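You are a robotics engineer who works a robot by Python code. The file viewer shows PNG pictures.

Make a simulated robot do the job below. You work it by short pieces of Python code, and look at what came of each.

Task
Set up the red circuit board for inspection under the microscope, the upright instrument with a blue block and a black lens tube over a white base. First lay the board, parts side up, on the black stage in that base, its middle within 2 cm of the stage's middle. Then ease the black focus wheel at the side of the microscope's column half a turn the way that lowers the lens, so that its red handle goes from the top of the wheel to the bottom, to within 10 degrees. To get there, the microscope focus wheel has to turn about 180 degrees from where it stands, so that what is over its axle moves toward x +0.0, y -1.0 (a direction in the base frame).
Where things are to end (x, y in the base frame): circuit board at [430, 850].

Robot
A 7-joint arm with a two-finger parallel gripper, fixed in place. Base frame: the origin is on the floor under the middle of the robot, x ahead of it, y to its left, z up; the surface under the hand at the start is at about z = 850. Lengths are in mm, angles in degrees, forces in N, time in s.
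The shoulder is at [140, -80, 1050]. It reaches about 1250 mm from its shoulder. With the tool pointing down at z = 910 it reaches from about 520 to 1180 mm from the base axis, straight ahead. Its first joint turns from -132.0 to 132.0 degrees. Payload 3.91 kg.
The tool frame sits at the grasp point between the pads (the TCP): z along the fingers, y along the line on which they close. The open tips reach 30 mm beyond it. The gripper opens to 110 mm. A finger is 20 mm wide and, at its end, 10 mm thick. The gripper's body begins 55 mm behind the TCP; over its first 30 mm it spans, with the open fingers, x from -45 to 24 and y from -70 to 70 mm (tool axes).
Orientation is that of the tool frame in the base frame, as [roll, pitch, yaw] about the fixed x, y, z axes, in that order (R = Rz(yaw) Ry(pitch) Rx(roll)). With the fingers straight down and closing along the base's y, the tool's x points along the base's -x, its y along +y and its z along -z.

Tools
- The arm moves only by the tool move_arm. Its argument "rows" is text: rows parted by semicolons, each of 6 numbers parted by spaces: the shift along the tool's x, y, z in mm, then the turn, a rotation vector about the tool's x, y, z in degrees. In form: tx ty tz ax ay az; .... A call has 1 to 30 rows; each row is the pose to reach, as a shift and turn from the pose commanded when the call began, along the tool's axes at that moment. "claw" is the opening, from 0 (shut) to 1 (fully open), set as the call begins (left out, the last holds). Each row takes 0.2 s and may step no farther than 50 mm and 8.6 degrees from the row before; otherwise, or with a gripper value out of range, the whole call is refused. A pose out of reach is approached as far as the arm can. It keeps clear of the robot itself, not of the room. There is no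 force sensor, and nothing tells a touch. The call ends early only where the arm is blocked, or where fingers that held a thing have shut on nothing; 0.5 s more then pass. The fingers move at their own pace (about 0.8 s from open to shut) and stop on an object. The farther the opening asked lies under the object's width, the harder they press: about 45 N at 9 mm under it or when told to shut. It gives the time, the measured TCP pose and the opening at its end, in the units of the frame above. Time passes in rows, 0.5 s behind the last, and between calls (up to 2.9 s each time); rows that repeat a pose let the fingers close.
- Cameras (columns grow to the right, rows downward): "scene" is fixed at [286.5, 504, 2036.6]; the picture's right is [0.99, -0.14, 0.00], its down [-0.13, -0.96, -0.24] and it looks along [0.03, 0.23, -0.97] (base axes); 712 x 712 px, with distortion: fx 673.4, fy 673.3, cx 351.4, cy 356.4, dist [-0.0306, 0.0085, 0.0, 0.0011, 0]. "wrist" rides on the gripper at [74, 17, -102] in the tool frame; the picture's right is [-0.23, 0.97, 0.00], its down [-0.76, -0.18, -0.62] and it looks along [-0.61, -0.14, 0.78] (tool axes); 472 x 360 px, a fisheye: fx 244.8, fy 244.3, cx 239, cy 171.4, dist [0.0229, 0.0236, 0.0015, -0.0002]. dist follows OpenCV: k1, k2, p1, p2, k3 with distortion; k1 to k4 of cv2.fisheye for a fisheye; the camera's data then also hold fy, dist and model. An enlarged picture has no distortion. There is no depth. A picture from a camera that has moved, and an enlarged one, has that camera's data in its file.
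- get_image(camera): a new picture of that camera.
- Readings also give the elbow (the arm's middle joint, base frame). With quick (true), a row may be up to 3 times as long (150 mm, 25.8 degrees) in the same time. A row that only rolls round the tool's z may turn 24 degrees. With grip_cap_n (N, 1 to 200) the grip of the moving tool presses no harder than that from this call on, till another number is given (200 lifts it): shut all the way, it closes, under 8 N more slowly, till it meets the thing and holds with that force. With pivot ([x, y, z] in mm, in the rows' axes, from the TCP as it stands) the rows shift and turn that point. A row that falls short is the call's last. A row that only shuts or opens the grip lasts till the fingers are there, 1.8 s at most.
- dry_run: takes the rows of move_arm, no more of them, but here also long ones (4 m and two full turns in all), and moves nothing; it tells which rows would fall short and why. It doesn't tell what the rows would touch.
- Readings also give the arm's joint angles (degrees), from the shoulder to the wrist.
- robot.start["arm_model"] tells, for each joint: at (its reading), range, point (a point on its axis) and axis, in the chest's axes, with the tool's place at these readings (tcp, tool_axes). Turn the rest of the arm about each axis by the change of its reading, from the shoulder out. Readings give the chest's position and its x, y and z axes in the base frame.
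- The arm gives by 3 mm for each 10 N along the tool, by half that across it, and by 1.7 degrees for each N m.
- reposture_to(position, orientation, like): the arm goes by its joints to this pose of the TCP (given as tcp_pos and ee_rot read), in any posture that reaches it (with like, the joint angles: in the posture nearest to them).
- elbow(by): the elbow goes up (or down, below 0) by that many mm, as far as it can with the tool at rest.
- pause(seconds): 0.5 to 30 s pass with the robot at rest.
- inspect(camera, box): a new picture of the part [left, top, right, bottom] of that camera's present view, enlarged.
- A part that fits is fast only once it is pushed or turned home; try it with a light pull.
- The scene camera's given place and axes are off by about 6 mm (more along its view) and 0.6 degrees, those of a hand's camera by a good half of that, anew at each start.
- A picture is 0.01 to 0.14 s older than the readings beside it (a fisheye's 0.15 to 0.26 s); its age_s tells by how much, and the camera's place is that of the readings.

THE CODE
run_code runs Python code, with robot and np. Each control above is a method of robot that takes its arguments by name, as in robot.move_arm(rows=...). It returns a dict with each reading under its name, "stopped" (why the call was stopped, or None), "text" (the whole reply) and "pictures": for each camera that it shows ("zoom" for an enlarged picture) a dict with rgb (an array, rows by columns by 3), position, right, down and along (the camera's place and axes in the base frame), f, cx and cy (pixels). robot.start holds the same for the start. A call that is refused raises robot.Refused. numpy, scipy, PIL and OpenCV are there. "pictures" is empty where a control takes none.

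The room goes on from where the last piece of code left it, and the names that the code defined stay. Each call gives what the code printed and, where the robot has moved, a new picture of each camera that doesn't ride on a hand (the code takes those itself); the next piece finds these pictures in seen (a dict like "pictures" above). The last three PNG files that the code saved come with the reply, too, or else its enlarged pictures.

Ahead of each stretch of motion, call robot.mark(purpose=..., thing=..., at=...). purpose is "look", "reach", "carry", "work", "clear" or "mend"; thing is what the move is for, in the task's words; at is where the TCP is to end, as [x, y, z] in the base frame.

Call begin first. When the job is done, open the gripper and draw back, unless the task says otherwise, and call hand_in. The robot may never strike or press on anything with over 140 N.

Request:
begin()

```text
The code runs in /workdir/runs/start0.
clock: 0.0
tcp_pos: [-69.2, 541.9, 1404.0]
ee_rot: [-179.9, -0.1, -180.0]
opening: 109.7
joint angles: [-99.0, 12.2, 12.1, 78.6, -2.5, 89.4, 110.8]
elbow: [107.7, 72.7, 1566.9]
chest position: [140.5, 1.1, 1049.3]
chest axes: [[1.0, 0.0, 0.0], [0.0, 1.0, 0.0], [0.0, 0.0, 1.0]]
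at 0 s; pictures: scene
```

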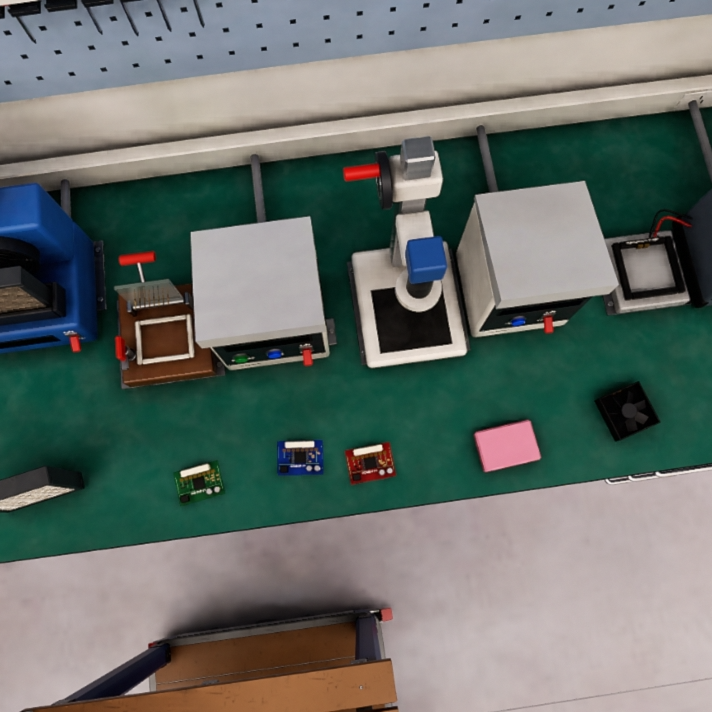

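```python
print({k:v for k,v in robot.start.items() if k!='pictures'})
for k,v in robot.start['pictures'].items(): print(k,{a:b for a,b in v.items() if a!='rgb'})
from PIL import Image
z1=robot.inspect(camera='scene',box=[320,120,500,380])
z2=robot.inspect(camera='scene',box=[320,415,420,515])
w=robot.get_image(camera='wrist')
print(z1['text']); print(w['text'])
for r in (z1,z2,w):
    for k,v in r['pictures'].items(): print(k,v['rgb'].shape,{a:b for a,b in v.items() if a!='rgb'})
Image.fromarray(z1['pictures']['zoom']['rgb']).save('a.png')
Image.fromarray(z2['pictures']['zoom']['rgb']).save('b.png')
Image.fromarray(w['pictures']['wrist']['rgb']).save('c.png')
```

```text
{'stopped': None, 'text': 'clock: 0.0\ntcp_pos: [-69.2, 541.9, 1404.0]\nee_rot: [-179.9, -0.1, -180.0]\nopening: 109.7\njoint angles: [-99.0, 12.2, 12.1, 78.6, -2.5, 89.4, 110.8]\nelbow: [107.7, 72.7, 1566.9]\nchest position: [140.5, 1.1, 1049.3]\nchest axes: [[1.0, 0.0, 0.0], [0.0, 1.0, 0.0], [0.0, 0.0, 1.0]]', 'clock': 0.0, 'tcp_pos': [-69.2, 541.9, 1404.0], 'ee_rot': [-179.9, -0.1, -180.0], 'opening': 109.7, 'joint angles': [-99.0, 12.2, 12.1, 78.6, -2.5, 89.4, 110.8], 'elbow': [107.7, 72.7, 1566.9], 'chest position': [140.5, 1.1, 1049.3], 'chest axes': [[1.0, 0.0, 0.0], [0.0, 1.0, 0.0], [0.0, 0.0, 1.0]], 'arm_model': {'at': [-98.96, 12.23, 12.13, 78.6, -2.55, 89.43, 110.84], 'range': [[-129.0, 129.0], [-84.0, 118.0], [-147.0, 147.0], [2.0, 147.0], [-164.0, 164.0], [-115.0, 115.0], [-172.0, 172.0]], 'point': [[0.0, -80.0, -169.8], [0.0, -80.0, 0.2], [-5.4, -46.1, 158.7], [-33.7, 73.8, 519.5], [-88.9, 224.1, 562.4], [-209.7, 541.4, 559.1], [-209.7, 541.4, 489.1]], 'axis': [[0.0, 0.0, -1.0], [-0.9878, -0.1558, 0.0], [-0.033, 0.2093, 0.9773], [-0.9338, -0.3551, 0.0445], [-0.3559, 0.9345, -0.0099], [-0.9345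, -0.3559, 0.0], [-0.0001, 0.0001, -1.0]], 'slides': [False, False, False, False, False, False, False], 'tcp': [-209.7, 541.4, 354.1], 'tool_axes': [[-1.0, 0.0, 0.0001], [0.0, 1.0, 0.0001], [-0.0001, 0.0001, -1.0]]}}
scene {'position': array([ 286.5,  504. , 2036.6]), 'right': array([ 0.9908, -0.1351,  0.    ]), 'down': array([-0.1313, -0.9628, -0.236 ]), 'along': array([ 0.0319,  0.2338, -0.9718]), 'f': 673.4, 'cx': 351.4, 'cy': 356.4, 'fy': 673.3, 'dist': array([-0.0306,  0.0085,  0.    ,  0.0011,  0.    ]), 'model': 'radial', 'age_s': 0.067}
wrist {'position': array([-142.8,  559.7, 1505.9]), 'right': array([2.272e-01, 9.739e-01, 3.000e-04]), 'down': array([ 0.7618, -0.178 ,  0.6229]), 'along': array([ 0.6067, -0.1413, -0.7822]), 'f': 244.8, 'cx': 239.0, 'cy': 171.4, 'fy': 244.3, 'dist': array([ 0.0229,  0.0236,  0.0015, -0.0002]), 'model': 'fisheye', 'age_s': 0.206}
2.73 times; it has an f, cx and cy of its own
taken
zoom (712, 712, 3) {'position': array([ 286.5,  504. , 2036.6]), 'right': array([ 0.9908, -0.1351,  0.    ]), 'down': array([-0.1313, -0.9628, -0.236 ]), 'along': array([ 0.0319,  0.2338, -0.9718]), 'f': 1835.6, 'cx': 195.7, 'cy': 647.4, 'age_s': 0.067}
zoom (712, 712, 3) {'position': array([ 286.5,  504. , 2036.6]), 'right': array([ 0.9908, -0.1351,  0.    ]), 'down': array([-0.1313, -0.9628, -0.236 ]), 'along': array([ 0.0319,  0.2338, -0.9718]), 'f': 4781.5, 'cx': 224.0, 'cy': -416.6, 'age_s': 0.067}
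wrist (360, 472, 3) {'position': array([-142.8,  559.7, 1505.9]), 'right': array([2.272e-01, 9.739e-01, 3.000e-04]), 'down': array([ 0.7618, -0.178 ,  0.6229]), 'along': array([ 0.6067, -0.1413, -0.7822]), 'f': 244.8, 'cx': 239.0, 'cy': 171.4, 'fy': 244.3, 'dist': array([ 0.0229,  0.0236,  0.0015, -0.0002]), 'model': 'fisheye', 'age_s': 0.206}
at 0 s; pictures: a.png, b.png, c.png
```

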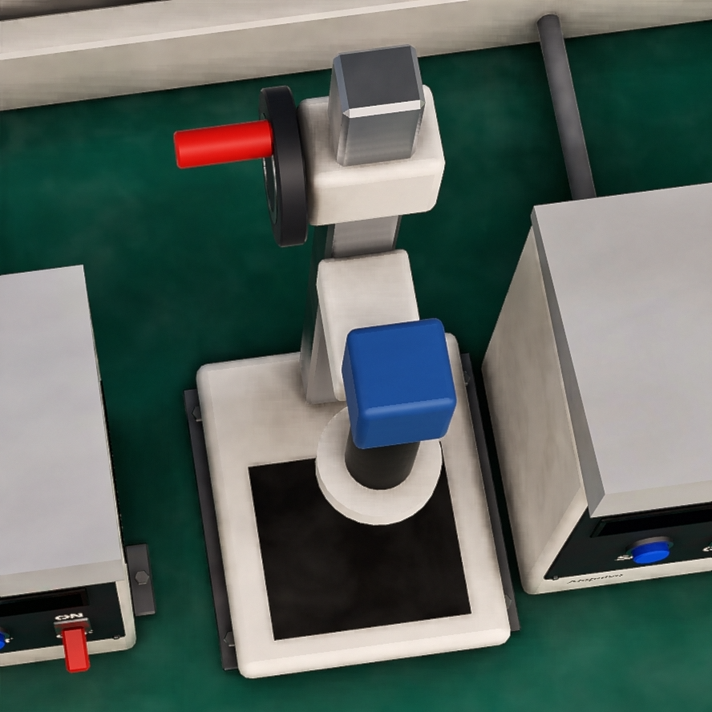

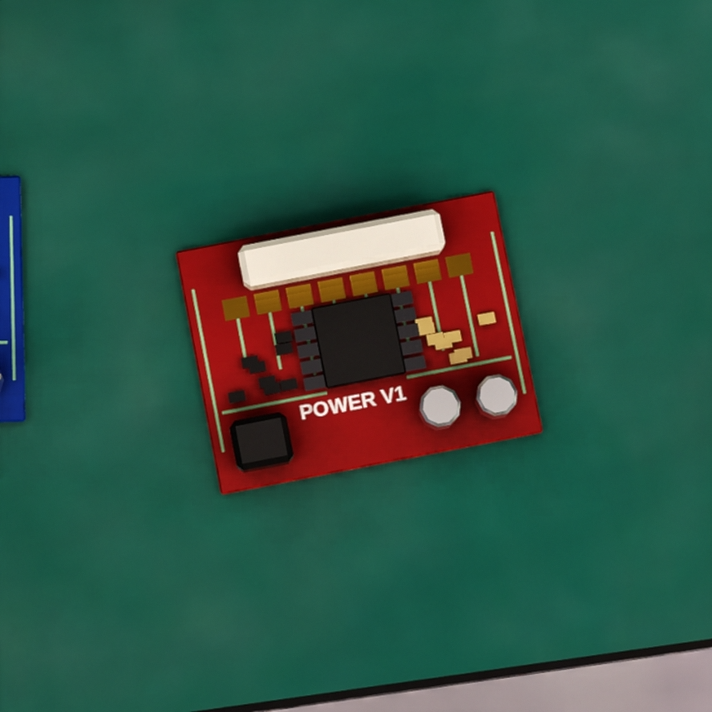

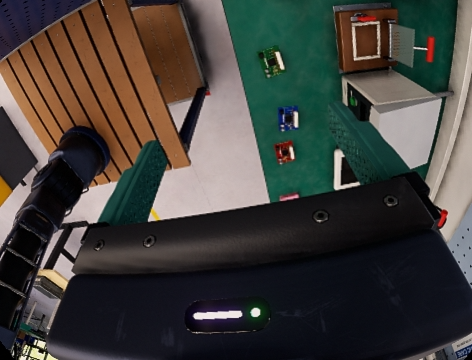

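```python
import cv2
from scipy.spatial.transform import Rotation as Rot, Slerp
np.set_printoptions(precision=1,suppress=True)
def ray(p,u,v):
    f=p['f'];fy=p.get('fy',f)
    K=np.array([[f,0,p['cx']],[0,fy,p['cy']],[0,0,1.]])
    pt=np.array([[[u,v]]],float)
    m=p.get('model')
    if m=='fisheye': x,y=cv2.fisheye.undistortPoints(pt,K,np.array(p['dist'],float))[0,0]
    elif m=='radial': x,y=cv2.undistortPoints(pt,K,np.array(p['dist'],float))[0,0]
    else: x,y=(u-p['cx'])/f,(v-p['cy'])/fy
    d=x*np.array(p['right'])+y*np.array(p['down'])+np.array(p['along'])
    return np.array(p['position'],float),d/np.linalg.norm(d)
def onz(p,u,v,z,ax=2):
    o,d=ray(p,u,v); return o+d*(z-o[ax])/d[ax]
def proj(p,P):
    P=np.atleast_2d(np.array(P,float))-p['position']
    c=np.stack([P@p['right'],P@p['down'],P@p['along']],1)
    f=p['f'];fy=p.get('fy',f)
    K=np.array([[f,0,p['cx']],[0,fy,p['cy']],[0,0,1.]])
    m=p.get('model')
    if m=='fisheye':
        r=np.hypot(c[:,0],c[:,1]);th=np.arctan2(r,c[:,2]);k=p['dist']
        td=th*(1+k[0]*th**2+k[1]*th**4+k[2]*th**6+k[3]*th**8)
        return np.stack([p['cx']+f*td*c[:,0]/r,p['cy']+fy*td*c[:,1]/r],1)
    return cv2.projectPoints(c,np.zeros(3),np.zeros(3),K,np.array(p['dist'],float) if m=='radial' else None)[0][:,0]
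def tri(obs):
    A=np.zeros((3,3));b=np.zeros(3);rs=[]
    for p,u,v in obs:
        o,d=ray(p,u,v);M=np.eye(3)-np.outer(d,d);A+=M;b+=M@o;rs.append((M,o))
    X=np.linalg.solve(A,b)
    return X,[round(float(np.linalg.norm(M@(X-o))),1) for M,o in rs]
Z1=z1['pictures']['zoom'];Z2=z2['pictures']['zoom'];W0=w['pictures']['wrist'];S0=robot.start['pictures']['scene']
bc=[(177,252),(494,192),(542,432),(221,494)]
for z in (850,855):
    P=np.array([onz(Z2,*c,z) for c in bc]);print(P,P.mean(0),[np.linalg.norm(P[i]-P[(i+1)%4]) for i in range(4)])
for z in (860,870,880):
    P=np.array([onz(Z1,*c,z) for c in [(248,467),(441,441),(471,613),(274,639)]]);print(P,P.mean(0))
wz=robot.inspect(camera='wrist',box=[250,100,330,180]);WZ0=wz['pictures']['zoom']
wz=robot.inspect(camera='wrist',box=[310,80,472,242]);WZ1=wz['pictures']['zoom']
print({a:b for a,b in WZ0.items() if a!='rgb'})
Image.fromarray(WZ0['rgb']).save('a.png');Image.fromarray(WZ1['rgb']).save('b.png')
z3=robot.inspect(camera='scene',box=[335,125,455,245]);Z3=z3['pictures']['zoom'];Image.fromarray(Z3['rgb']).save('c.png')
```

```text
[[291.  622.7 850. ]
 [370.8 626.7 850. ]
 [373.7 567.1 850. ]
 [293.8 563.  850. ]] [332.3 594.9 850. ] [np.float64(79.86901889649259), np.float64(59.66430596035242), np.float64(79.98660284896219), np.float64(59.78183214418799)]
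[[291.  622.2 855. ]
 [370.4 626.2 855. ]
 [373.3 566.9 855. ]
 [293.8 562.7 855. ]] [332.1 594.5 855. ] [np.float64(79.53247322441909), np.float64(59.41289728868402), np.float64(79.64956171105149), np.float64(59.529928250103325)]
[[377.1 906.6 860. ]
 [509.4 907.3 860. ]
 [509.  785.7 860. ]
 [377.1 785.7 860. ]] [443.2 846.3 860. ]
[[376.3 903.2 870. ]
 [507.5 903.9 870. ]
 [507.1 783.3 870. ]
 [376.4 783.3 870. ]] [441.8 843.4 870. ]
[[375.5 899.7 880. ]
 [505.6 900.4 880. ]
 [505.2 780.9 880. ]
 [375.6 781.  880. ]] [440.5 840.5 880. ]
{'position': array([-142.8,  559.7, 1505.9]), 'right': array([0.2, 1. , 0. ]), 'down': array([ 0.8, -0.2,  0.6]), 'along': array([ 0.6, -0.1, -0.8]), 'f': 1332.0, 'cx': -60.1, 'cy': 420.4, 'age_s': 0.206}
at 0 s; pictures: a.png, b.png, c.png
```

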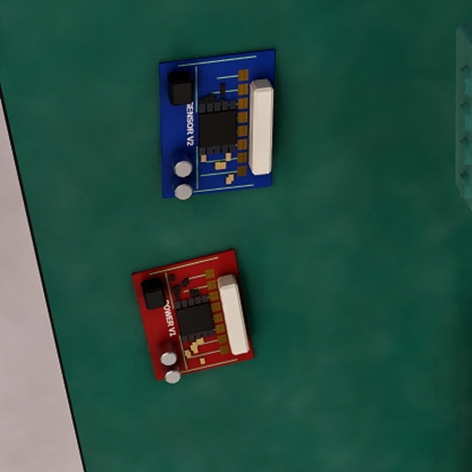

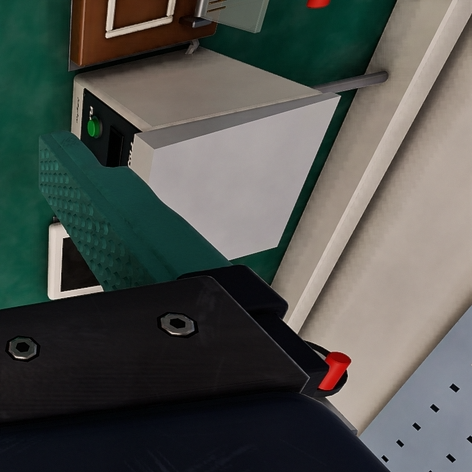

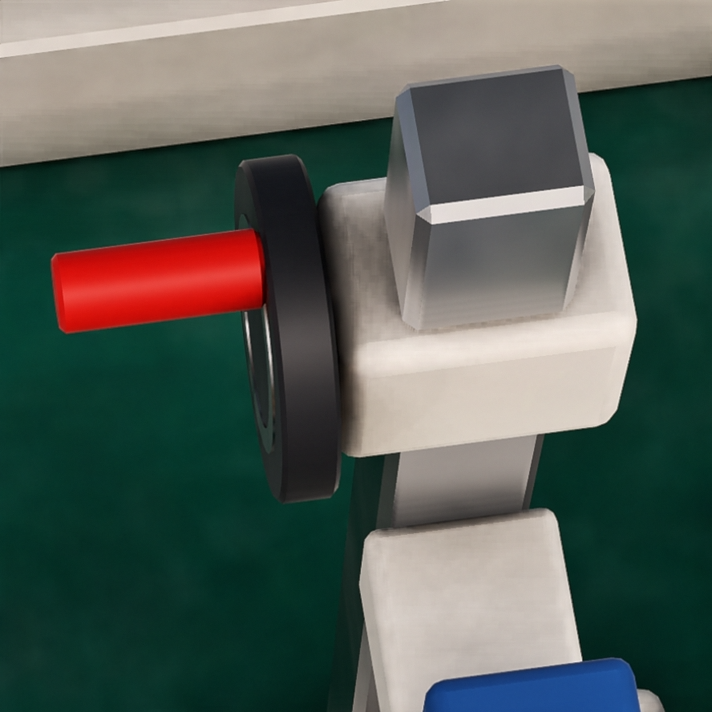

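```python
wc=[(233,248),(254,358),(156,380),(132,272)]
for a,b in zip(bc,wc): print(tri([(Z2,*a),(WZ0,*b)]))
wz=robot.inspect(camera='wrist',box=[412,190,472,250]);WZ2=wz['pictures']['zoom']
wz=robot.inspect(camera='wrist',box=[315,135,375,195]);WZ3=wz['pictures']['zoom']
Image.fromarray(WZ2['rgb']).save('a.png');Image.fromarray(WZ3['rgb']).save('b.png')
print('handle end',tri([(Z3,57,293),(WZ1,339,358)]))
print('box top fl',tri([(S0,197,345),(WZ1,153,148)]))
print('box top bl',tri([(S0,191,232),(WZ1,339,96)]))
print('box top br',tri([(S0,310,217),(WZ1,277,246)]))
z4=robot.inspect(camera='scene',box=[355,205,475,325]);Z4=z4['pictures']['zoom'];Image.fromarray(Z4['rgb']).save('c.png')
```

```text
(array([291. , 629.3, 835. ]), [5.1, 5.1])
(array([371.6, 633.7, 837.4]), [5.6, 5.6])
(array([374.9, 573. , 837. ]), [5.2, 5.2])
(array([294.2, 569.2, 834.4]), [5.5, 5.5])
handle end (array([ 337.5,  966.6, 1198.6]), [4.3, 4.3])
box top fl (array([  95.5,  784.6, 1096.2]), [7.5, 7.5])
box top bl (array([  95.6,  971.9, 1068.9]), [4.5, 4.5])
box top br (array([ 282.2,  972.9, 1069.1]), [5.7, 5.7])
at 0 s; pictures: a.png, b.png, c.png
```

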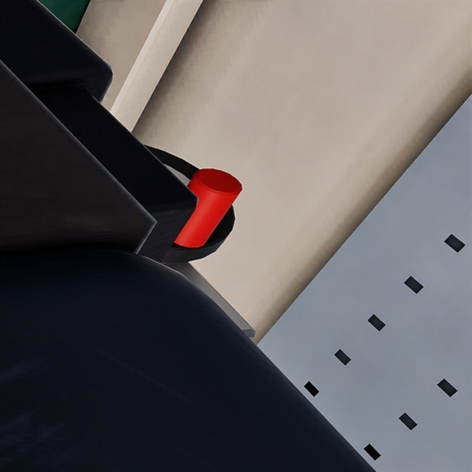

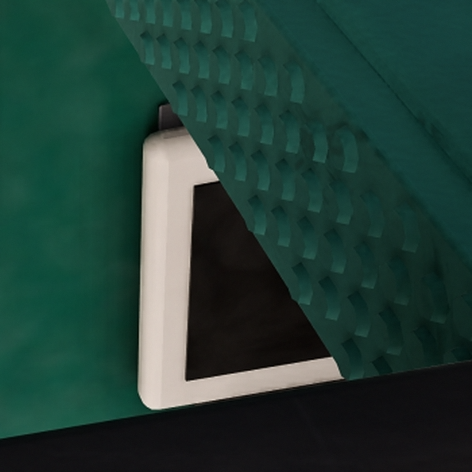

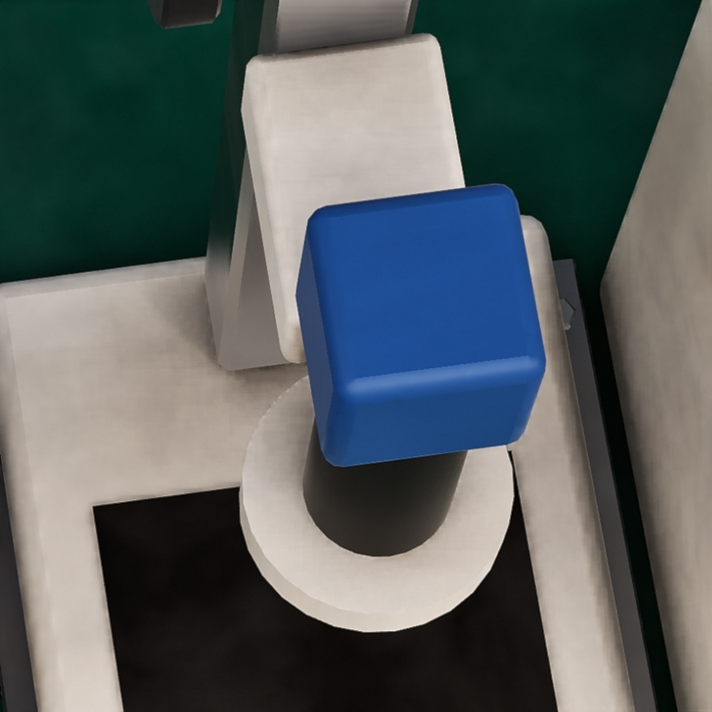

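```python
print('stage fl',tri([(Z1,274,639),(WZ3,194,185)]))
print('stage fr',tri([(Z1,471,613),(WZ3,185,380)]))
print('handle end',tri([(Z3,57,293),(WZ2,217,181)]))
print('ring top centre', onz(Z4,378,488,843,1), onz(Z4,378,488,441.5,0))
for z in (980,1000,1020): print(z,onz(Z4,243,490,z),onz(Z4,514,485,z),onz(Z4,390,612,z))
print('blue top centre', onz(Z4,425,285,843,1), onz(Z4,425,285,441.5,0))
print('column top', onz(Z3,497,137,441.5,0))
print('ring lower front', onz(Z4,388,631,843-38,1))
for x in (335,338,341): print('handle',onz(Z3,57,293,x,0))
for z in (1195,1205):
    print(onz(Z3,57,293,z),onz(Z3,262,268,z),onz(Z3,150,241,z),onz(Z3,160,322,z))
for z in (1170,1180):
    print(onz(Z3,243,160,z),onz(Z3,283,502,z),onz(Z3,300,155,z),onz(Z3,337,495,z))
print('wall', onz(S0,300,158,850), onz(S0,150,177,850),'bench edge',onz(S0,300,522,850))
print('right box', onz(S0,472,337,850),onz(S0,457,255,850), 'left box',onz(S0,329,356,850))
wz=robot.inspect(camera='wrist',box=[265,132,305,172]);WZ4=wz['pictures']['zoom'];Image.fromarray(WZ4['rgb']).save('a.png')
wz=robot.inspect(camera='wrist',box=[90,125,200,235]);WZ5=wz['pictures']['zoom'];Image.fromarray(WZ5['rgb']).save('b.png')
Image.fromarray(W0['rgb']).resize((1416,1080),Image.LANCZOS).save('c.png')
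```

```text
stage fl (array([376.2, 790.7, 861.2]), [5.2, 5.2])
stage fr (array([507.8, 790.4, 863.1]), [5.4, 5.4])
handle end (array([ 337.5,  966.8, 1198.3]), [4.4, 4.4])
ring top centre [ 440.   843.  1030.7] [ 441.5  846.4 1020.7]
980 [410.2 864.6 980. ] [485.6 855.8 980. ] [445.3 823.7 980. ]
1000 [ 407.9  857.8 1000. ] [ 481.8  849.2 1000. ] [ 442.2  817.7 1000. ]
1020 [ 405.5  850.9 1020. ] [ 478.   842.5 1020. ] [ 439.2  811.6 1020. ]
blue top centre [ 437.1  843.  1171.9] [ 441.5  852.9 1146.7]
column top [ 441.5  971.4 1227.6]
ring lower front [ 437.1  805.  1024.9]
handle [ 335.   925.  1266.5]
handle [ 338.   951.1 1218.8]
handle [ 341.   977.1 1171.2]
[ 339.5  964.1 1195. ] [ 387.9  964.  1195. ] [ 362.9  974.5 1195. ] [ 362.3  953.5 1195. ]
[ 338.9  958.6 1205. ] [ 386.7  958.5 1205. ] [ 362.   968.9 1205. ] [ 361.4  948.1 1205. ]
[ 390.5 1006.9 1170. ] [ 387.   916.4 1170. ] [ 404.4 1006.4 1170. ] [ 399.9  916.4 1170. ]
[ 389.3 1001.1 1180. ] [ 385.8  911.6 1180. ] [ 403.  1000.6 1180. ] [ 398.6  911.7 1180. ]
wall [ 279.6 1199.5  850. ] [ -15.2 1199.3  850. ] bench edge [198.6 511.9 850. ]
right box [548.7 795.9 850. ] [549.1 957.4 850. ] left box [285.3 795.7 850. ]
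at 0 s; pictures: a.png, b.png, c.png
```

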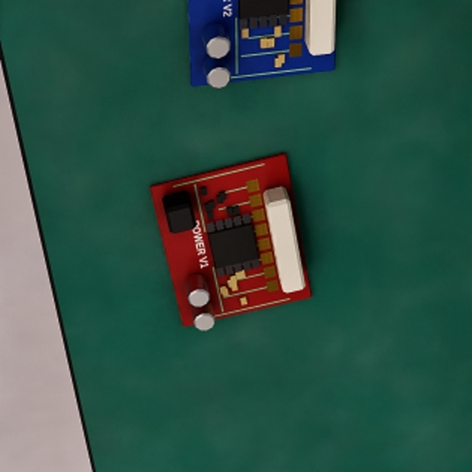

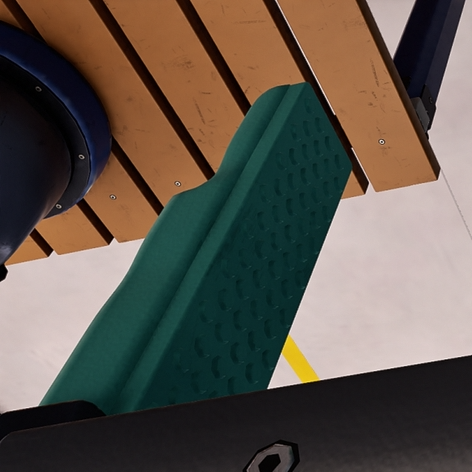

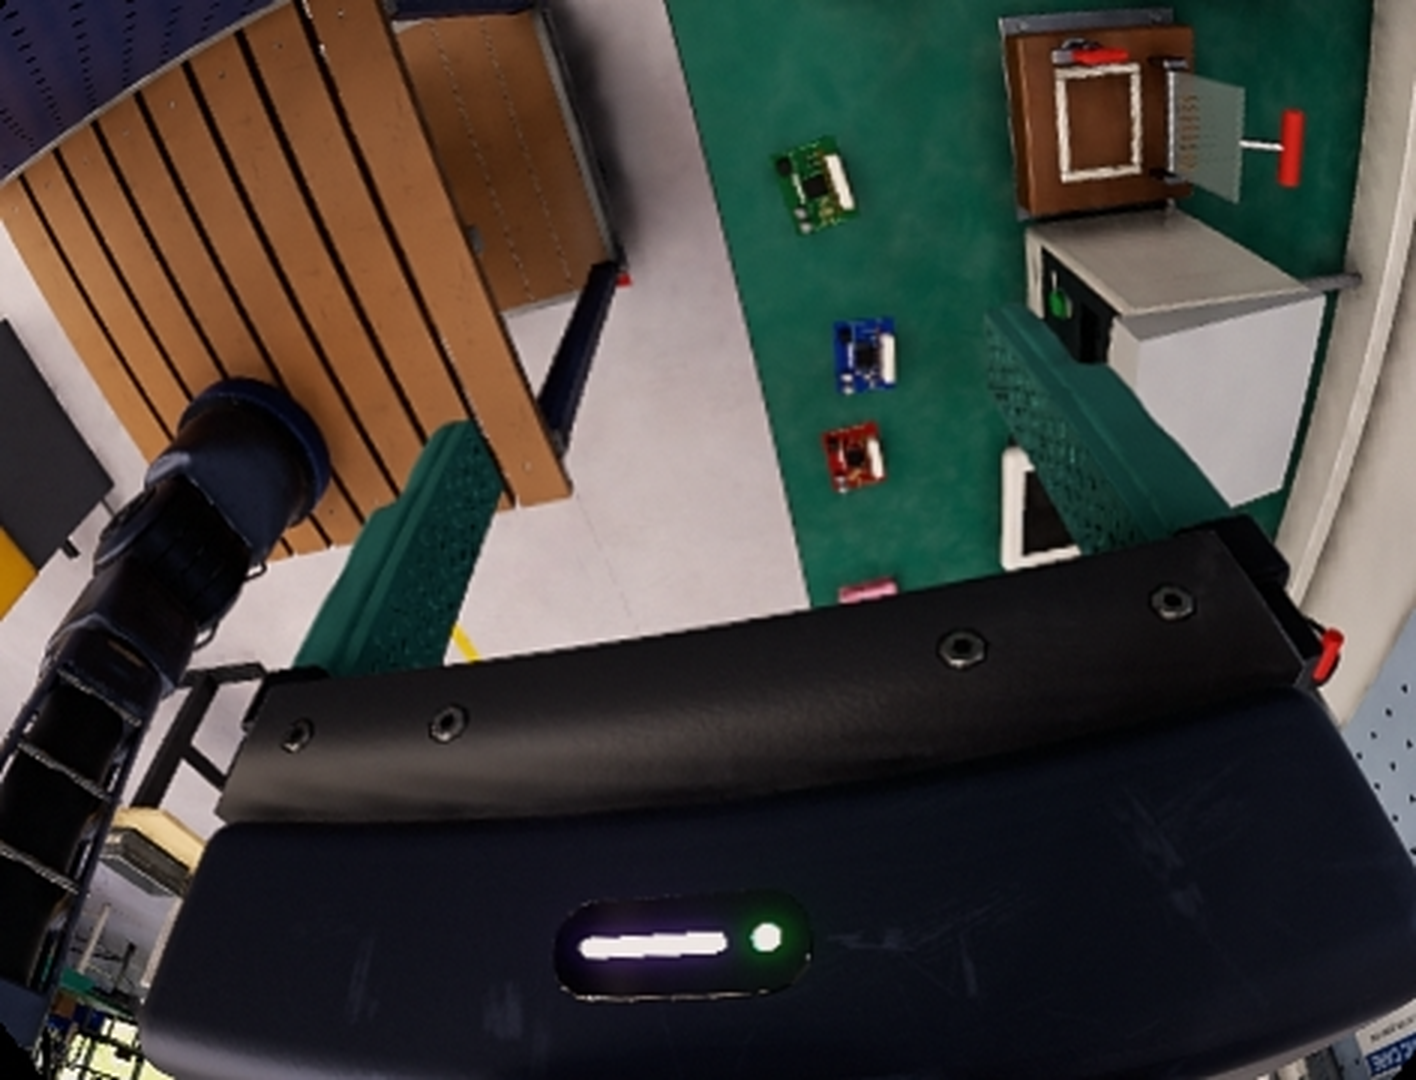

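```python
AM=robot.start['arm_model'];CH=np.array([140.,0,1050])
def fk(q,allp=False):
    T=np.eye(4);pts=[]
    for i in range(7):
        a=np.array(AM['axis'][i]);a=a/np.linalg.norm(a);p=np.array(AM['point'][i])
        pts.append(T[:3,:3]@p+T[:3,3]+CH)
        R=Rot.from_rotvec(a*np.radians(q[i]-AM['at'][i])).as_matrix()
        M=np.eye(4);M[:3,:3]=R;M[:3,3]=p-R@p;T=T@M
    P=T[:3,:3]@np.array(AM['tcp'])+T[:3,3]+CH;R=T[:3,:3]@np.array(AM['tool_axes']).T
    return (P,R,np.array(pts)) if allp else (P,R)
def RR(r): return Rot.from_euler('xyz',r['ee_rot'],degrees=True)
cmdP=np.array(robot.start['tcp_pos']);cmdR=Rot.from_euler('xyz',[180,0,180],degrees=True)
def ori(tilt,yaw=0,under=True):
    s,c=np.sin(np.radians(tilt)),np.cos(np.radians(tilt))
    z=np.array([0,s,-c]);x=np.array([0,c,s])*(-1 if under else 1)
    return Rot.from_euler('z',yaw,degrees=True)*Rot.from_matrix(np.stack([x,np.cross(z,x),z],1))
def rows_of(poses,P0=None,R0=None):
    P0=cmdP if P0 is None else P0;R0=cmdR if R0 is None else R0
    return '; '.join(' '.join('%.2f'%v for v in np.r_[R0.inv().apply(P-P0),np.degrees((R0.inv()*R).as_rotvec())]) for P,R in poses)
def ease(n,a=0.25):
    t=np.linspace(0,1,2001);v=np.clip(np.minimum(t,1-t)/a,0,1);v=v*v*(3-2*v)+0.02;s=np.cumsum(v);s=(s-s[0])/(s[-1]-s[0])
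    return np.interp(np.arange(1,n+1)/n,t,s)
def line(P,R,n,P0=None,R0=None):
    P0=cmdP if P0 is None else P0;R0=cmdR if R0 is None else R0
    sl=Slerp([0,1],Rot.concatenate([R0,R]))
    return [(P0+(np.array(P)-P0)*s,sl(min(s,1))) for s in ease(n)]
for under,t in ((True,42),(False,60)):
    R=ori(t,3,under);R2=ori(t,0,under)
    ps=[(np.array([325,530,1000.]),R),(np.array([325,580,880.]),R),(np.array([430,700,930.]),R2),(np.array([432,830,908.]),R2)]
    for k in range(1,5):
        d=robot.dry_run(rows=rows_of(ps[:k]));print(under,k,d['text'])
print({k:v for k,v in d.items()})
```

```text
True 1 every row is in reach
True 2 every row is in reach
True 3 every row is in reach
True 4 every row is in reach
False 1 every row is in reach
False 2 every row is in reach
False 3 every row is in reach
False 4 every row is in reach
{'stopped': None, 'text': 'every row is in reach', 'every row is in reach': '', 'pictures': {}}
at 0 s; pictures: scene
```

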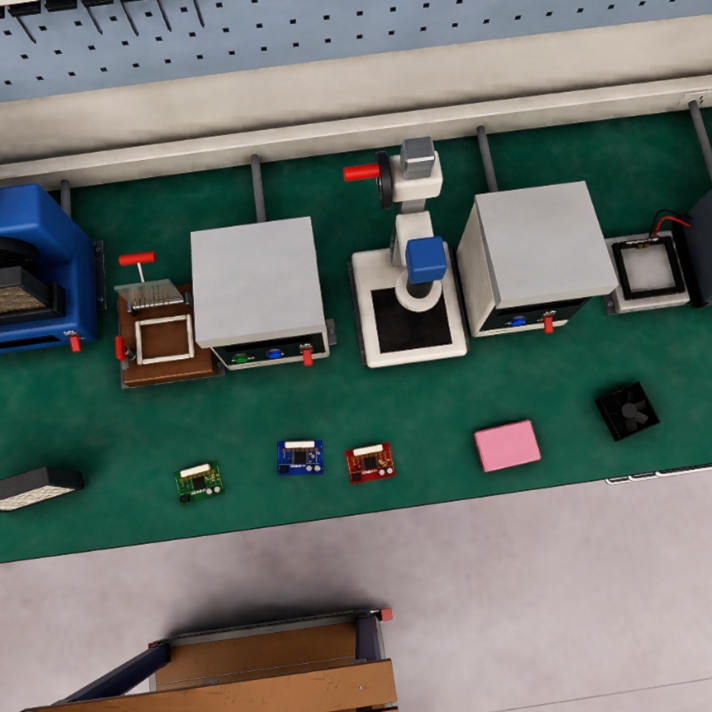

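```python
RG=np.array(AM['range'])
def ik(q,P,R):
    q=np.array(q,float)
    def err(q):
        p,r=fk(q);return np.r_[P-p,300*(R*Rot.from_matrix(r).inv()).as_rotvec()]
    for _ in range(20):
        e=err(q)
        if np.linalg.norm(e)<0.1:break
        J=np.stack([(e-err(q+np.eye(7)[i]*0.01))/0.01 for i in range(7)],1)
        q=np.clip(q+J.T@np.linalg.solve(J@J.T+0.05*np.eye(6),e),RG[:,0],RG[:,1])
    return q,np.linalg.norm(e)
for under,t in ((True,42),(False,60)):
    R=ori(t,3,under);R2=ori(t,0,under)
    ps=[(np.array([325,530,1000.]),R),(np.array([325,580,880.]),R),(np.array([430,700,930.]),R2),(np.array([432,830,908.]),R2)]
    q=AM['at'];P0,R0=cmdP,cmdR
    for P,Rk in ps:
        for i,(p,r) in enumerate(line(P,Rk,16,P0,R0)):
            q,e=ik(q,p,r)
            if i%4==3: print(under,p,q,round(e,1),fk(q,True)[2][[3,5]].tolist().__repr__()[:0],fk(q,True)[2][3],fk(q,True)[2][5])
        P0,R0=P,Rk
```

```text
True [  -2.5  539.9 1335.7] [-95.    8.   11.2  91.9  -8.   75.5  92.8] 0.0  [ 121.    37.6 1579.6] [ -19.1  517.1 1538.7]
True [ 128.   535.9 1201.9] [-87.1   4.    7.5 114.1 -15.3  42.1  59.2] 0.0  [ 138.3    2.  1586.6] [  99.4  461.8 1390.8]
True [ 258.6  532.  1068.1] [-59.   10.5  20.3 128.2   3.4   6.   -1.7] 0.0  [ 198.5   47.4 1574.4] [ 247.1  411.6 1233.6]
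True [ 325.  530. 1000.] [-26.7  24.7  47.7 130.1  -1.5  -5.9 -26.2] 0.1  [ 351.3   63.  1529.1] [ 332.1  393.  1152.4]
True [325.  538.5 979.7] [-30.3  26.7  44.2 129.6  -1.1  -7.9 -27. ] 0.0  [ 359.1   83.9 1518.8] [ 332.2  401.5 1132. ]
True [325. 555. 940.] [-35.8  31.1  38.9 128.2  -0.4 -11.5 -28.7] 0.0  [ 374.3  123.3 1495.4] [ 332.2  418.  1092.3]
True [325.  571.6 900.2] [-39.7  35.7  35.3 126.5   0.1 -14.7 -30.3] 0.0  [ 388.9  160.3 1468.2] [ 332.2  434.6 1052.6]
True [325. 580. 880.] [-41.4  38.1  33.8 125.4   0.2 -16.2 -31. ] 0.0  [ 395.9  178.2 1453.1] [ 332.2  443.  1032.3]
True [342.8 600.3 888.5] [-41.2  38.4  33.5 122.2   0.2 -13.4 -31. ] 0.0  [ 398.5  179.3 1450.8] [ 348.7  463.3 1040.8]
True [377.5 640.  905. ] [-41.5  39.4  32.6 115.6   0.4  -8.1 -31.1] 0.0  [ 403.1  184.8 1444. ] [ 381.1  502.9 1057.4]
True [412.3 679.8 921.6] [-42.4  40.8  31.2 108.6   0.7  -2.8 -31.1] 0.0  [ 406.9  194.7 1434.6] [ 413.5  542.6 1073.9]
True [430. 700. 930.] [-43.   41.7  30.4 104.8   0.8  -0.2 -31. ] 0.0  [ 408.6  201.2 1428.7] [ 430.   562.8 1082.3]
True [430.3 722.  926.3] [-45.3  43.   28.8 101.8   1.2   0.9 -30.7] 0.0  [ 404.6  217.7 1418.8] [ 430.3  584.8 1078.6]
True [431. 765. 919.] [-49.4  45.9  26.   95.5   1.7   3.2 -29.9] 0.0  [ 396.1  249.  1397.6] [ 431.   627.9 1071.3]
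True [431.7 808.1 911.7] [-53.2  49.1  23.5  88.8   2.    5.9 -29. ] 0.0  [ 386.8  279.2 1373.5] [ 431.7  670.9 1064. ]
True [432. 830. 908.] [-55.   50.8  22.4  85.2   2.1   7.4 -28.5] 0.0  [ 381.8  294.2 1360. ] [ 432.   692.8 1060.3]
False [  -2.5  539.9 1335.7] [-93.5   6.2   8.6  94.3   4.5  69.9 114. ] 0.0  [ 127.2   21.7 1583.1] [  22.7  509.7 1536.8]
False [ 128.   535.9 1201.9] [-84.2   2.3   1.8 118.   28.3  34.5 106.3] 0.0  [ 145.3  -14.3 1588.8] [ 176.5  438.1 1375.4]
False [ 258.6  532.  1068.1] [-70.   11.1   1.9 132.6 115.   25.   34.6] 0.0  [ 189.4   59.7 1572.2] [ 290.4  374.9 1195.9]
False [ 325.  530. 1000.] [-68.6  20.6  -3.2 135.6 141.1  40.4  18.1] 0.0  [ 226.7  134.9 1540.9] [ 334.3  352.7 1102.5]
False [325.  538.5 979.7] [-69.2  23.4  -3.4 134.8 143.   42.   16.2] 0.0  [ 233.   157.9 1529. ] [ 334.3  361.2 1082.2]
False [325. 555. 940.] [-70.3  28.8  -3.7 133.1 146.1  45.1  13.3] 0.0  [ 243.9  201.  1502.7] [ 334.3  377.7 1042.5]
False [325.  571.6 900.2] [-71.1  34.1  -3.9 130.9 148.6  47.7  11.2] 0.0  [ 253.   241.  1472.9] [ 334.3  394.3 1002.7]
False [325. 580. 880.] [-71.5  36.8  -3.9 129.6 149.6  48.9  10.3] 0.0  [ 257.1  259.9 1456.7] [334.3 402.7 982.5]
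False [342.8 600.3 888.5] [-70.5  36.9  -3.7 126.6 147.9  46.4  12.3] 0.0  [ 262.8  258.4 1456.2] [350.5 422.9 991. ]
False [377.5 640.  905. ] [-68.6  37.5  -3.2 120.3 144.2  41.7  16.7] 0.0  [ 275.2  258.2 1452.5] [ 382.2  462.6 1007.5]
False [412.3 679.8 921.6] [-66.6  38.6  -2.2 113.7 140.1  37.1  21.4] 0.0  [ 289.6  260.7 1445.2] [ 413.9  502.3 1024.1]
False [430. 700. 930.] [-65.5  39.3  -1.5 110.2 137.8  34.8  24. ] 0.0  [ 297.8  262.7 1440.2] [ 430.   522.5 1032.5]
False [430.3 722.  926.3] [-65.9  40.9  -1.  107.3 137.6  33.4  24.8] 0.1  [ 299.3  273.7 1429.7] [ 430.3  544.4 1028.8]
False [431. 765. 919.] [-66.5  44.1  -0.1 101.3 136.9  30.5  26.6] 0.0  [ 303.   294.5 1407.4] [ 431.   587.5 1021.5]
False [431.7 808.1 911.7] [-66.9  47.5   1.2  95.  135.5  27.3  28.8] 0.0  [ 307.7  314.5 1382.9] [ 431.7  630.6 1014.2]
False [432. 830. 908.] [-66.9  49.3   1.9  91.6 134.4  25.6  30. ] 0.0  [ 310.6  324.3 1369.4] [ 432.   652.5 1010.5]
at 0 s; pictures: none, as the robot has not moved
```

```python
LOG=[]
def go(poses,**kw):
    global cmdP,cmdR
    r=robot.move_arm(rows=rows_of(poses),**kw)
    cmdP,cmdR=np.array(poses[-1][0],float),poses[-1][1]
    print(r['text']);print('stopped',r['stopped'],'cmd',cmdP,'err',np.array(r['tcp_pos'])-cmdP,np.degrees((RR(r)*cmdR.inv()).as_rotvec()))
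    LOG.append((cmdP.copy(),cmdR,r));return r
def wpic(name=None,scale=3):
    p=robot.get_image(camera='wrist')['pictures']['wrist']
    if name: Image.fromarray(p['rgb']).resize((472*scale,360*scale),Image.LANCZOS).save(name)
    return p
def zoom(cam,box,name=None,scale=1):
    p=robot.inspect(camera=cam,box=[int(b) for b in box])['pictures']['zoom']
    if name:
        im=Image.fromarray(p['rgb']);im.resize((im.width*scale,im.height*scale),Image.LANCZOS).save(name)
    return p
robot.mark(purpose='reach',thing='red circuit board',at=[326,583,880])
r=go(line([328,522,978],ori(42,3),19),claw=1.0)
W1=wpic('a.png')
```

```text
clock: 4.9
tcp_pos: [327.9, 521.7, 977.1]
ee_rot: [179.8, 41.8, -87.1]
opening: 109.7
joint angles: [-30.4, 25.2, 42.3, 131.3, -16.3, -8.6, -12.0]
elbow: [350.0, 79.5, 1528.8]
joints allow a turn about the tool's z of: [310.0, -220.0]
chest position: [140.5, 1.1, 1049.3]
chest axes: [[1.0, 0.0, 0.0], [0.0, 1.0, 0.0], [0.0, 0.0, 1.0]]
stopped None cmd [328. 522. 978.] err [-0.1 -0.3 -0.9] [-0.2  0.1  0. ]
at 5 s; pictures: scene, a.png
```

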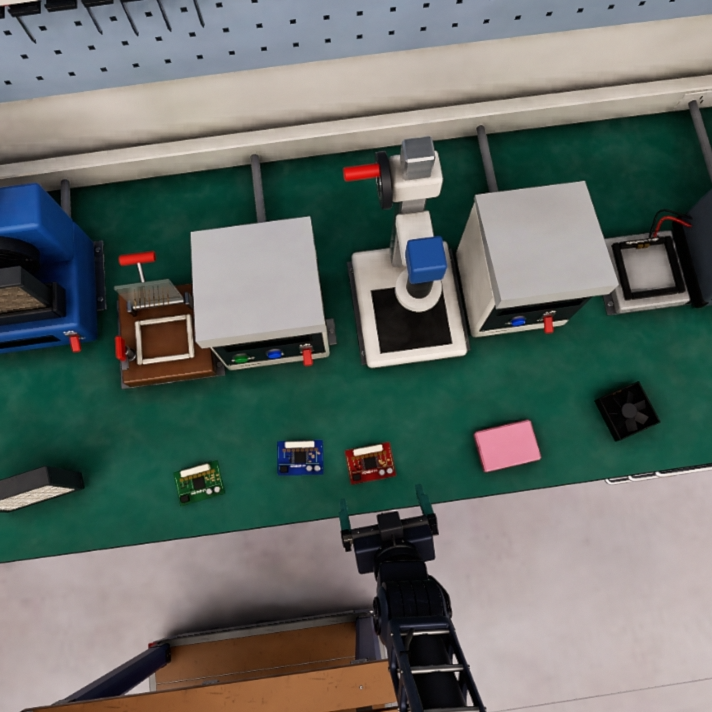

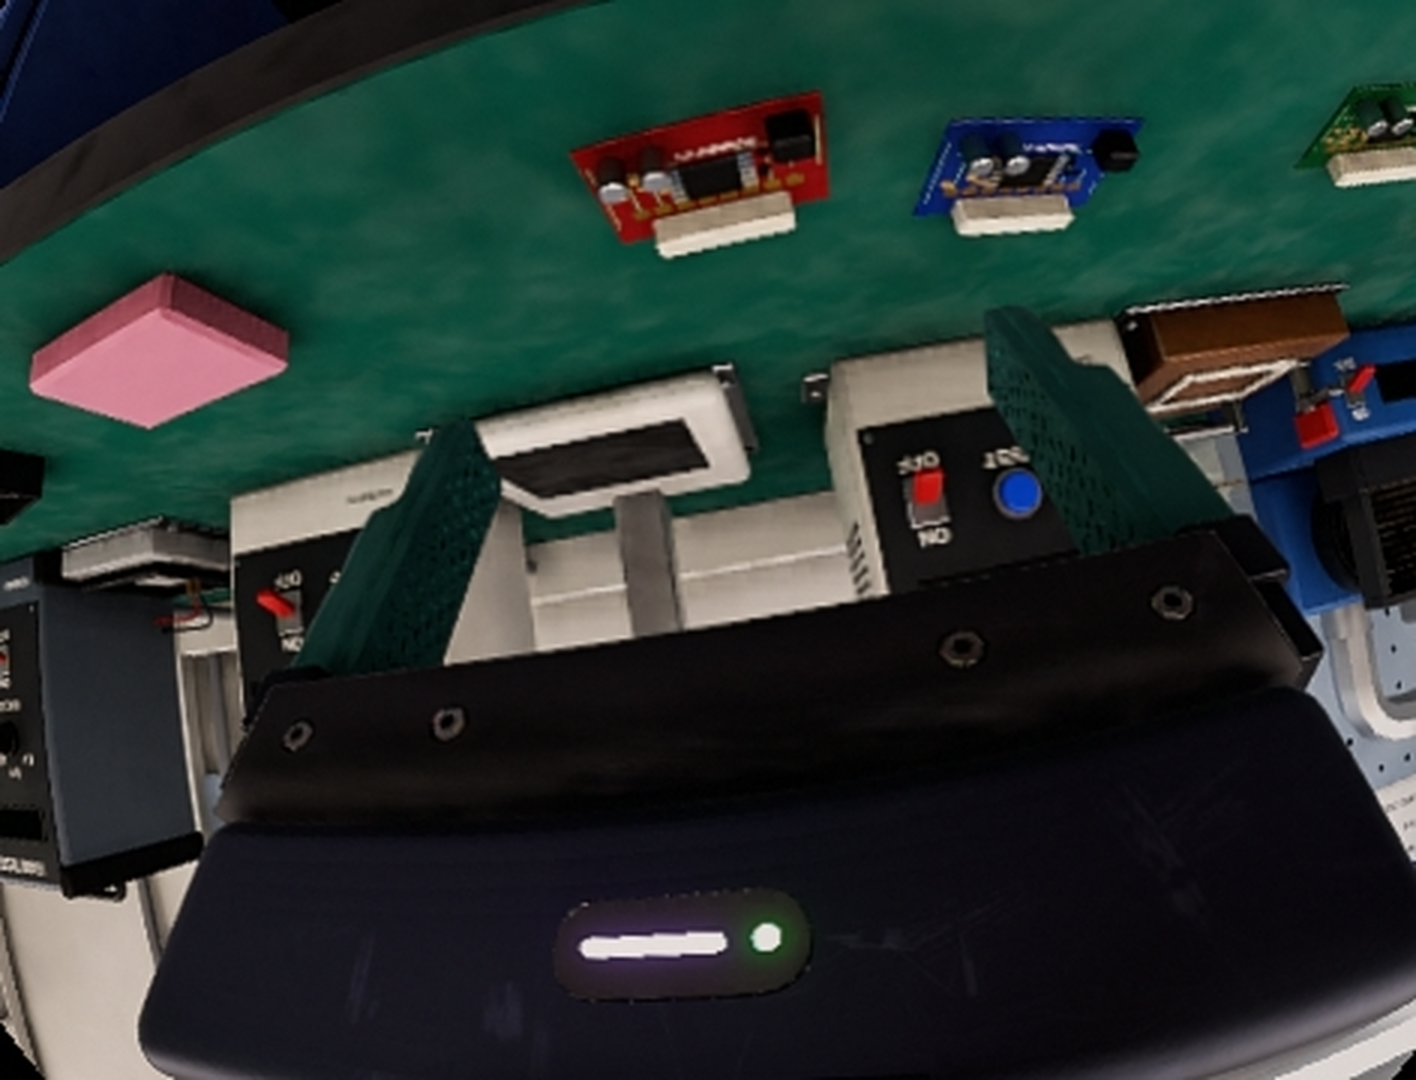

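```python
A1=zoom('wrist',[182,5,286,109],'a.png',2)
A2=zoom('wrist',[150,105,270,225],'b.png',2)
SG1=zoom('scene',[328,470,458,600],'c.png')
def tool2base(v,r=None):
    r=LOG[-1][2] if r is None else r
    return np.array(r['tcp_pos'])+RR(r).apply(v)
tips=np.array([[10,55,30],[-10,55,30],[10,-55,30],[-10,-55,30]],float)
print(proj(W1,tool2base(tips))*3)
print(proj(SG1,tool2base(tips)))
print({a:b for a,b in W1.items() if a!='rgb'})
```

```text
[[976.8 304.9]
 [980.6 390.9]
 [456.7 413.3]
 [492.  485.7]]
[[ 67.9 181.9]
 [ 57.7 128.8]
 [438.3 109.7]
 [431.5  56.2]]
{'position': array([ 317.9,  399.2, 1004.5]), 'right': array([-1. ,  0.1,  0.2]), 'down': array([0.2, 0.2, 1. ]), 'along': array([ 0.1,  1. , -0.2]), 'f': 244.8, 'cx': 239.0, 'cy': 171.4, 'fy': 244.3, 'dist': array([ 0.,  0.,  0., -0.]), 'model': 'fisheye', 'age_s': 0.199}
at 5 s; pictures: a.png, b.png, c.png
```

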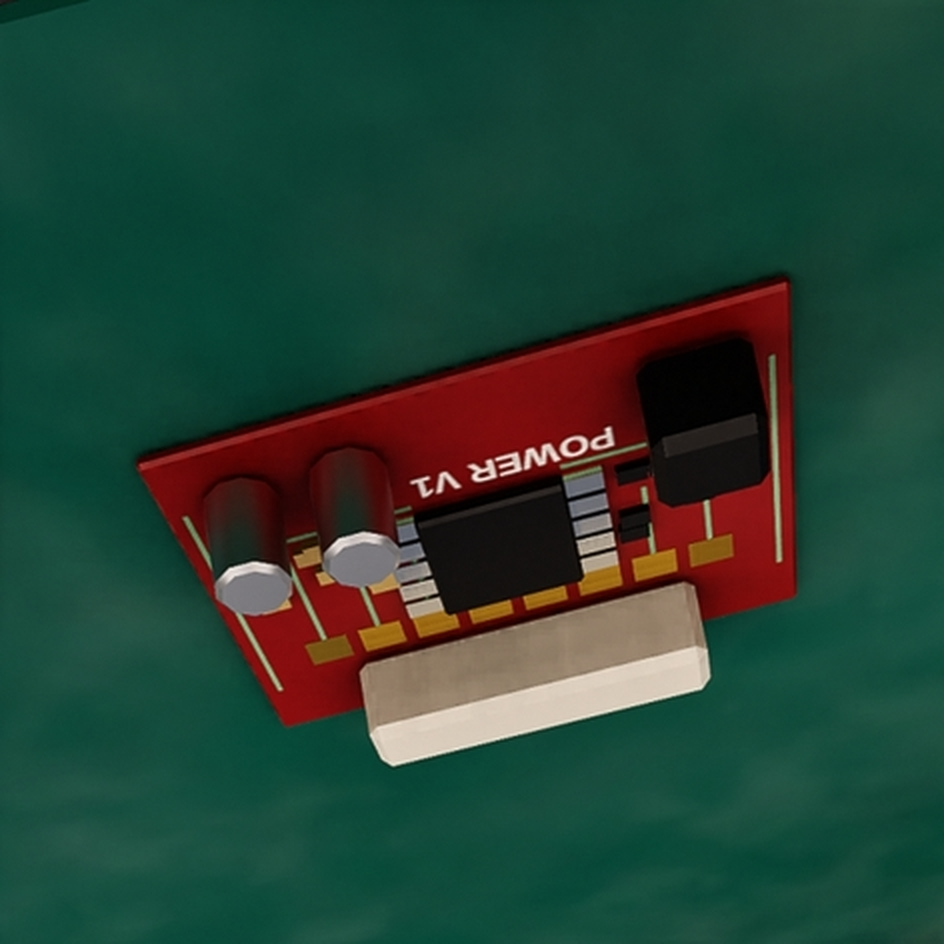

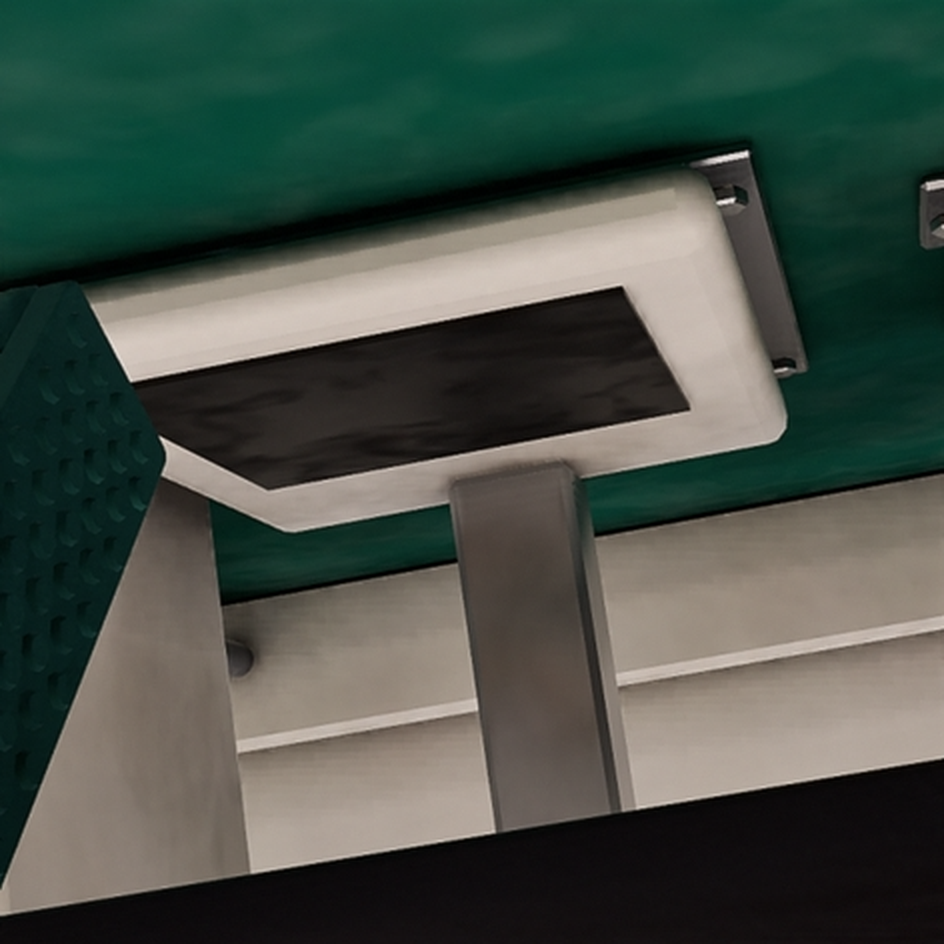

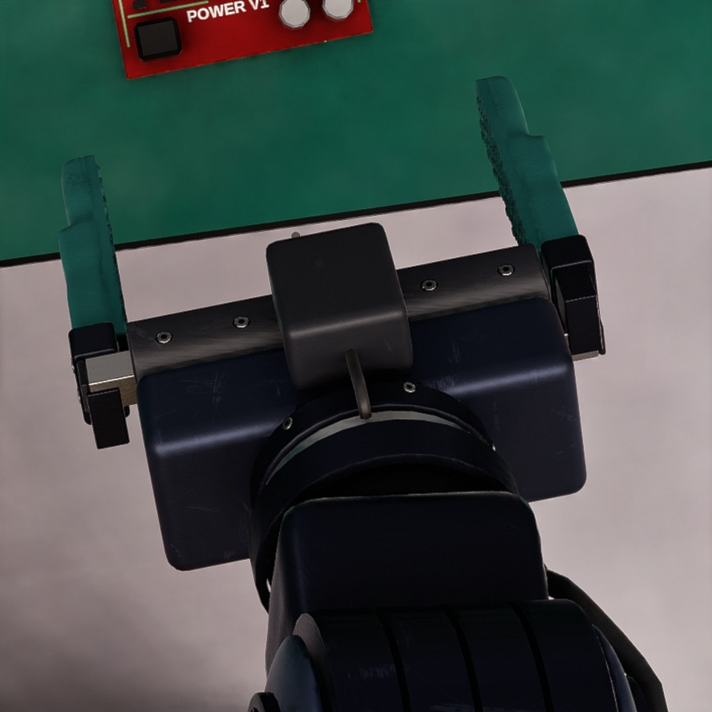

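```python
from scipy.optimize import least_squares
r0=robot.start;r1=LOG[0][2]
for p in (W0,WZ0,WZ1,WZ2,WZ3,WZ4,WZ5): p['kind']='w';p['r']=r0
for p in (W1,A1,A2): p['kind']='w';p['r']=r1
for p in (S0,Z1,Z2,Z3,Z4,SG1): p['kind']='s'
def corr(p,x):
    e=x[0:6] if p['kind']=='s' else x[6:12]
    M=np.stack([p['right'],p['down'],p['along']],1)
    M2=M@Rot.from_rotvec(np.radians(e[3:])).as_matrix()
    q=dict(p);q['position']=p['position']+M@e[:3];q['right'],q['down'],q['along']=M2.T
    return q
h=lambda u,v,s=2:((u+.5)/s-.5,(v+.5)/s-.5)
OB={'b_bl':[(Z2,177,252),(WZ4,287,152),(A1,*h(796,596))],
'b_br':[(Z2,494,192),(WZ4,312,297),(A1,*h(286,727))],
'b_fr':[(Z2,542,432),(WZ4,183,326),(A1,*h(138,470))],
'b_fl':[(Z2,221,494),(WZ4,151,185),(A1,*h(790,289))],
'cap1':[(Z2,440,406),(WZ4,199,297),(A1,*h(362,560))],
'cap2':[(Z2,497,396),(WZ4,204,321),(A1,*h(253,590))],
's_fl':[(Z1,274,639),(WZ3,194,185),(A2,*h(623,287))],
's_fr':[(Z1,471,613),(WZ3,185,380)],
's_bl':[(Z1,248,467),(A2,*h(691,409))],
's_br':[(Z4,512,451),(A2,*h(270,490))],
'hend':[(Z3,57,293),(WZ2,217,181)]}
KN=[(W1,*h(985,312,3),tool2base([9.5,55,29.5],r1),1.),(W1,*h(988,392,3),tool2base([-9.5,55,29.5],r1),1.),
(A2,*h(78,281),tool2base([9.5,-55,29.5],r1),1.),(A2,*h(167,457),tool2base([-9.5,-55,29.5],r1),1.),
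(SG1,94,155,tool2base([-9.5,55,29.5],r1),.8),(SG1,476,80,tool2base([-9.5,-55,29.5],r1),.8)]
def perp(p,u,v,X):
    o,d=ray(p,u,v);e=X-o;return e-d*(e@d),np.linalg.norm(e)
def BA():
    names=list(OB);x0=np.r_[np.zeros(12),np.concatenate([tri(OB[n])[0] for n in names])]
    def res(x):
        out=[x[:12]/np.array([4,4,7,.4,.4,.4,2.2,2.2,3.5,.25,.25,.25])]
        for i,n in enumerate(names):
            for p,u,v in OB[n]:
                e,d=perp(corr(p,x),u,v,x[12+3*i:15+3*i]);out.append(e/(0.5 if p['kind']=='s' else 0.3+d*0.0015))
        for p,u,v,X,s in KN: out.append(perp(corr(p,x),u,v,X)[0]/s)
        return np.concatenate(out)
    s=least_squares(res,x0,diff_step=None,x_scale=1.0,jac='3-point');sd=np.sqrt(np.diag(np.linalg.inv(s.jac.T@s.jac)))
    print('cost',s.cost,np.round(s.x[:12],2).tolist())
    PT={n:s.x[12+3*i:15+3*i] for i,n in enumerate(names)}
    for i,n in enumerate(names): print(n,PT[n],sd[12+3*i:15+3*i])
    return s.x[:12],PT
E,PT=BA()
print('conn',tri([(corr(Z2,E),243,267),(corr(A1,E),*h(706,667))]),tri([(corr(Z2,E),441,231),(corr(A1,E),*h(381,747))]))
print('lowest hidden z at lens',onz(corr(A2,E),*h(430,843),850,1))
```

```text
cost 5.892472692465399 [-3.75, -0.5, 7.81, 0.24, -0.39, -0.06, -1.68, -0.18, -3.16, -0.04, -0.12, 0.15]
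b_bl [280.5 630.6 852. ] [0.6 0.9 1.3]
b_br [359.4 634.6 852.9] [0.6 1.  1.4]
b_fr [362.5 575.5 853.3] [0.6 0.9 1.4]
b_fl [283.6 571.3 852.8] [0.6 0.8 1.4]
cap1 [338.4 584.1 865.2] [0.6 0.8 1.3]
cap2 [352.3 584.6 865.6] [0.6 0.9 1.3]
s_fl [364.6 789.1 876.2] [0.7 1.3 1.3]
s_fr [493.2 788.4 879.3] [1.3 1.7 3.5]
s_bl [364.1 907.3 877.8] [0.9 1.8 1.6]
s_br [493.3 907.4 878.8] [1.  1.9 1.7]
hend [ 329.1  962.1 1206.2] [1.5 2.4 2.3]
conn (array([296. , 623.5, 864.6]), [0.2, 0.2]) (array([344.4, 625.7, 864.9]), [0.1, 0.1])
lowest hidden z at lens [442.4 850.  991. ]
at 5 s; pictures: none, as the robot has not moved
```

```python
RG_=ori(53,2.9)
robot.mark(purpose='reach',thing='red circuit board',at=[321,608,881])
r=go(line([322,592,907],RG_,7),claw=0.85)
r2=r
W2=wpic('a.png');W2['kind']='w';W2['r']=r2
print(proj(corr(W2,E),[PT[n] for n in ('b_bl','b_br','b_fr','b_fl')]))
```

```text
clock: 6.9
tcp_pos: [321.1, 591.6, 906.8]
ee_rot: [-179.8, 52.8, -87.0]
opening: 94.1
joint angles: [-42.8, 36.8, 31.5, 127.3, -14.9, -27.8, -16.0]
elbow: [380.0, 179.7, 1459.9]
joints allow a turn about the tool's z of: [310.0, -270.0]
chest position: [140.5, 1.1, 1049.3]
chest axes: [[1.0, 0.0, 0.0], [0.0, 1.0, 0.0], [0.0, 0.0, 1.0]]
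stopped None cmd [322. 592. 907.] err [-0.9 -0.4 -0.2] [-0.2 -0.1 -0.1]
[[290.1  77.2]
 [184.7 101.5]
 [146.1  76.8]
 [297.6  38.4]]
at 7 s; pictures: scene, a.png
```

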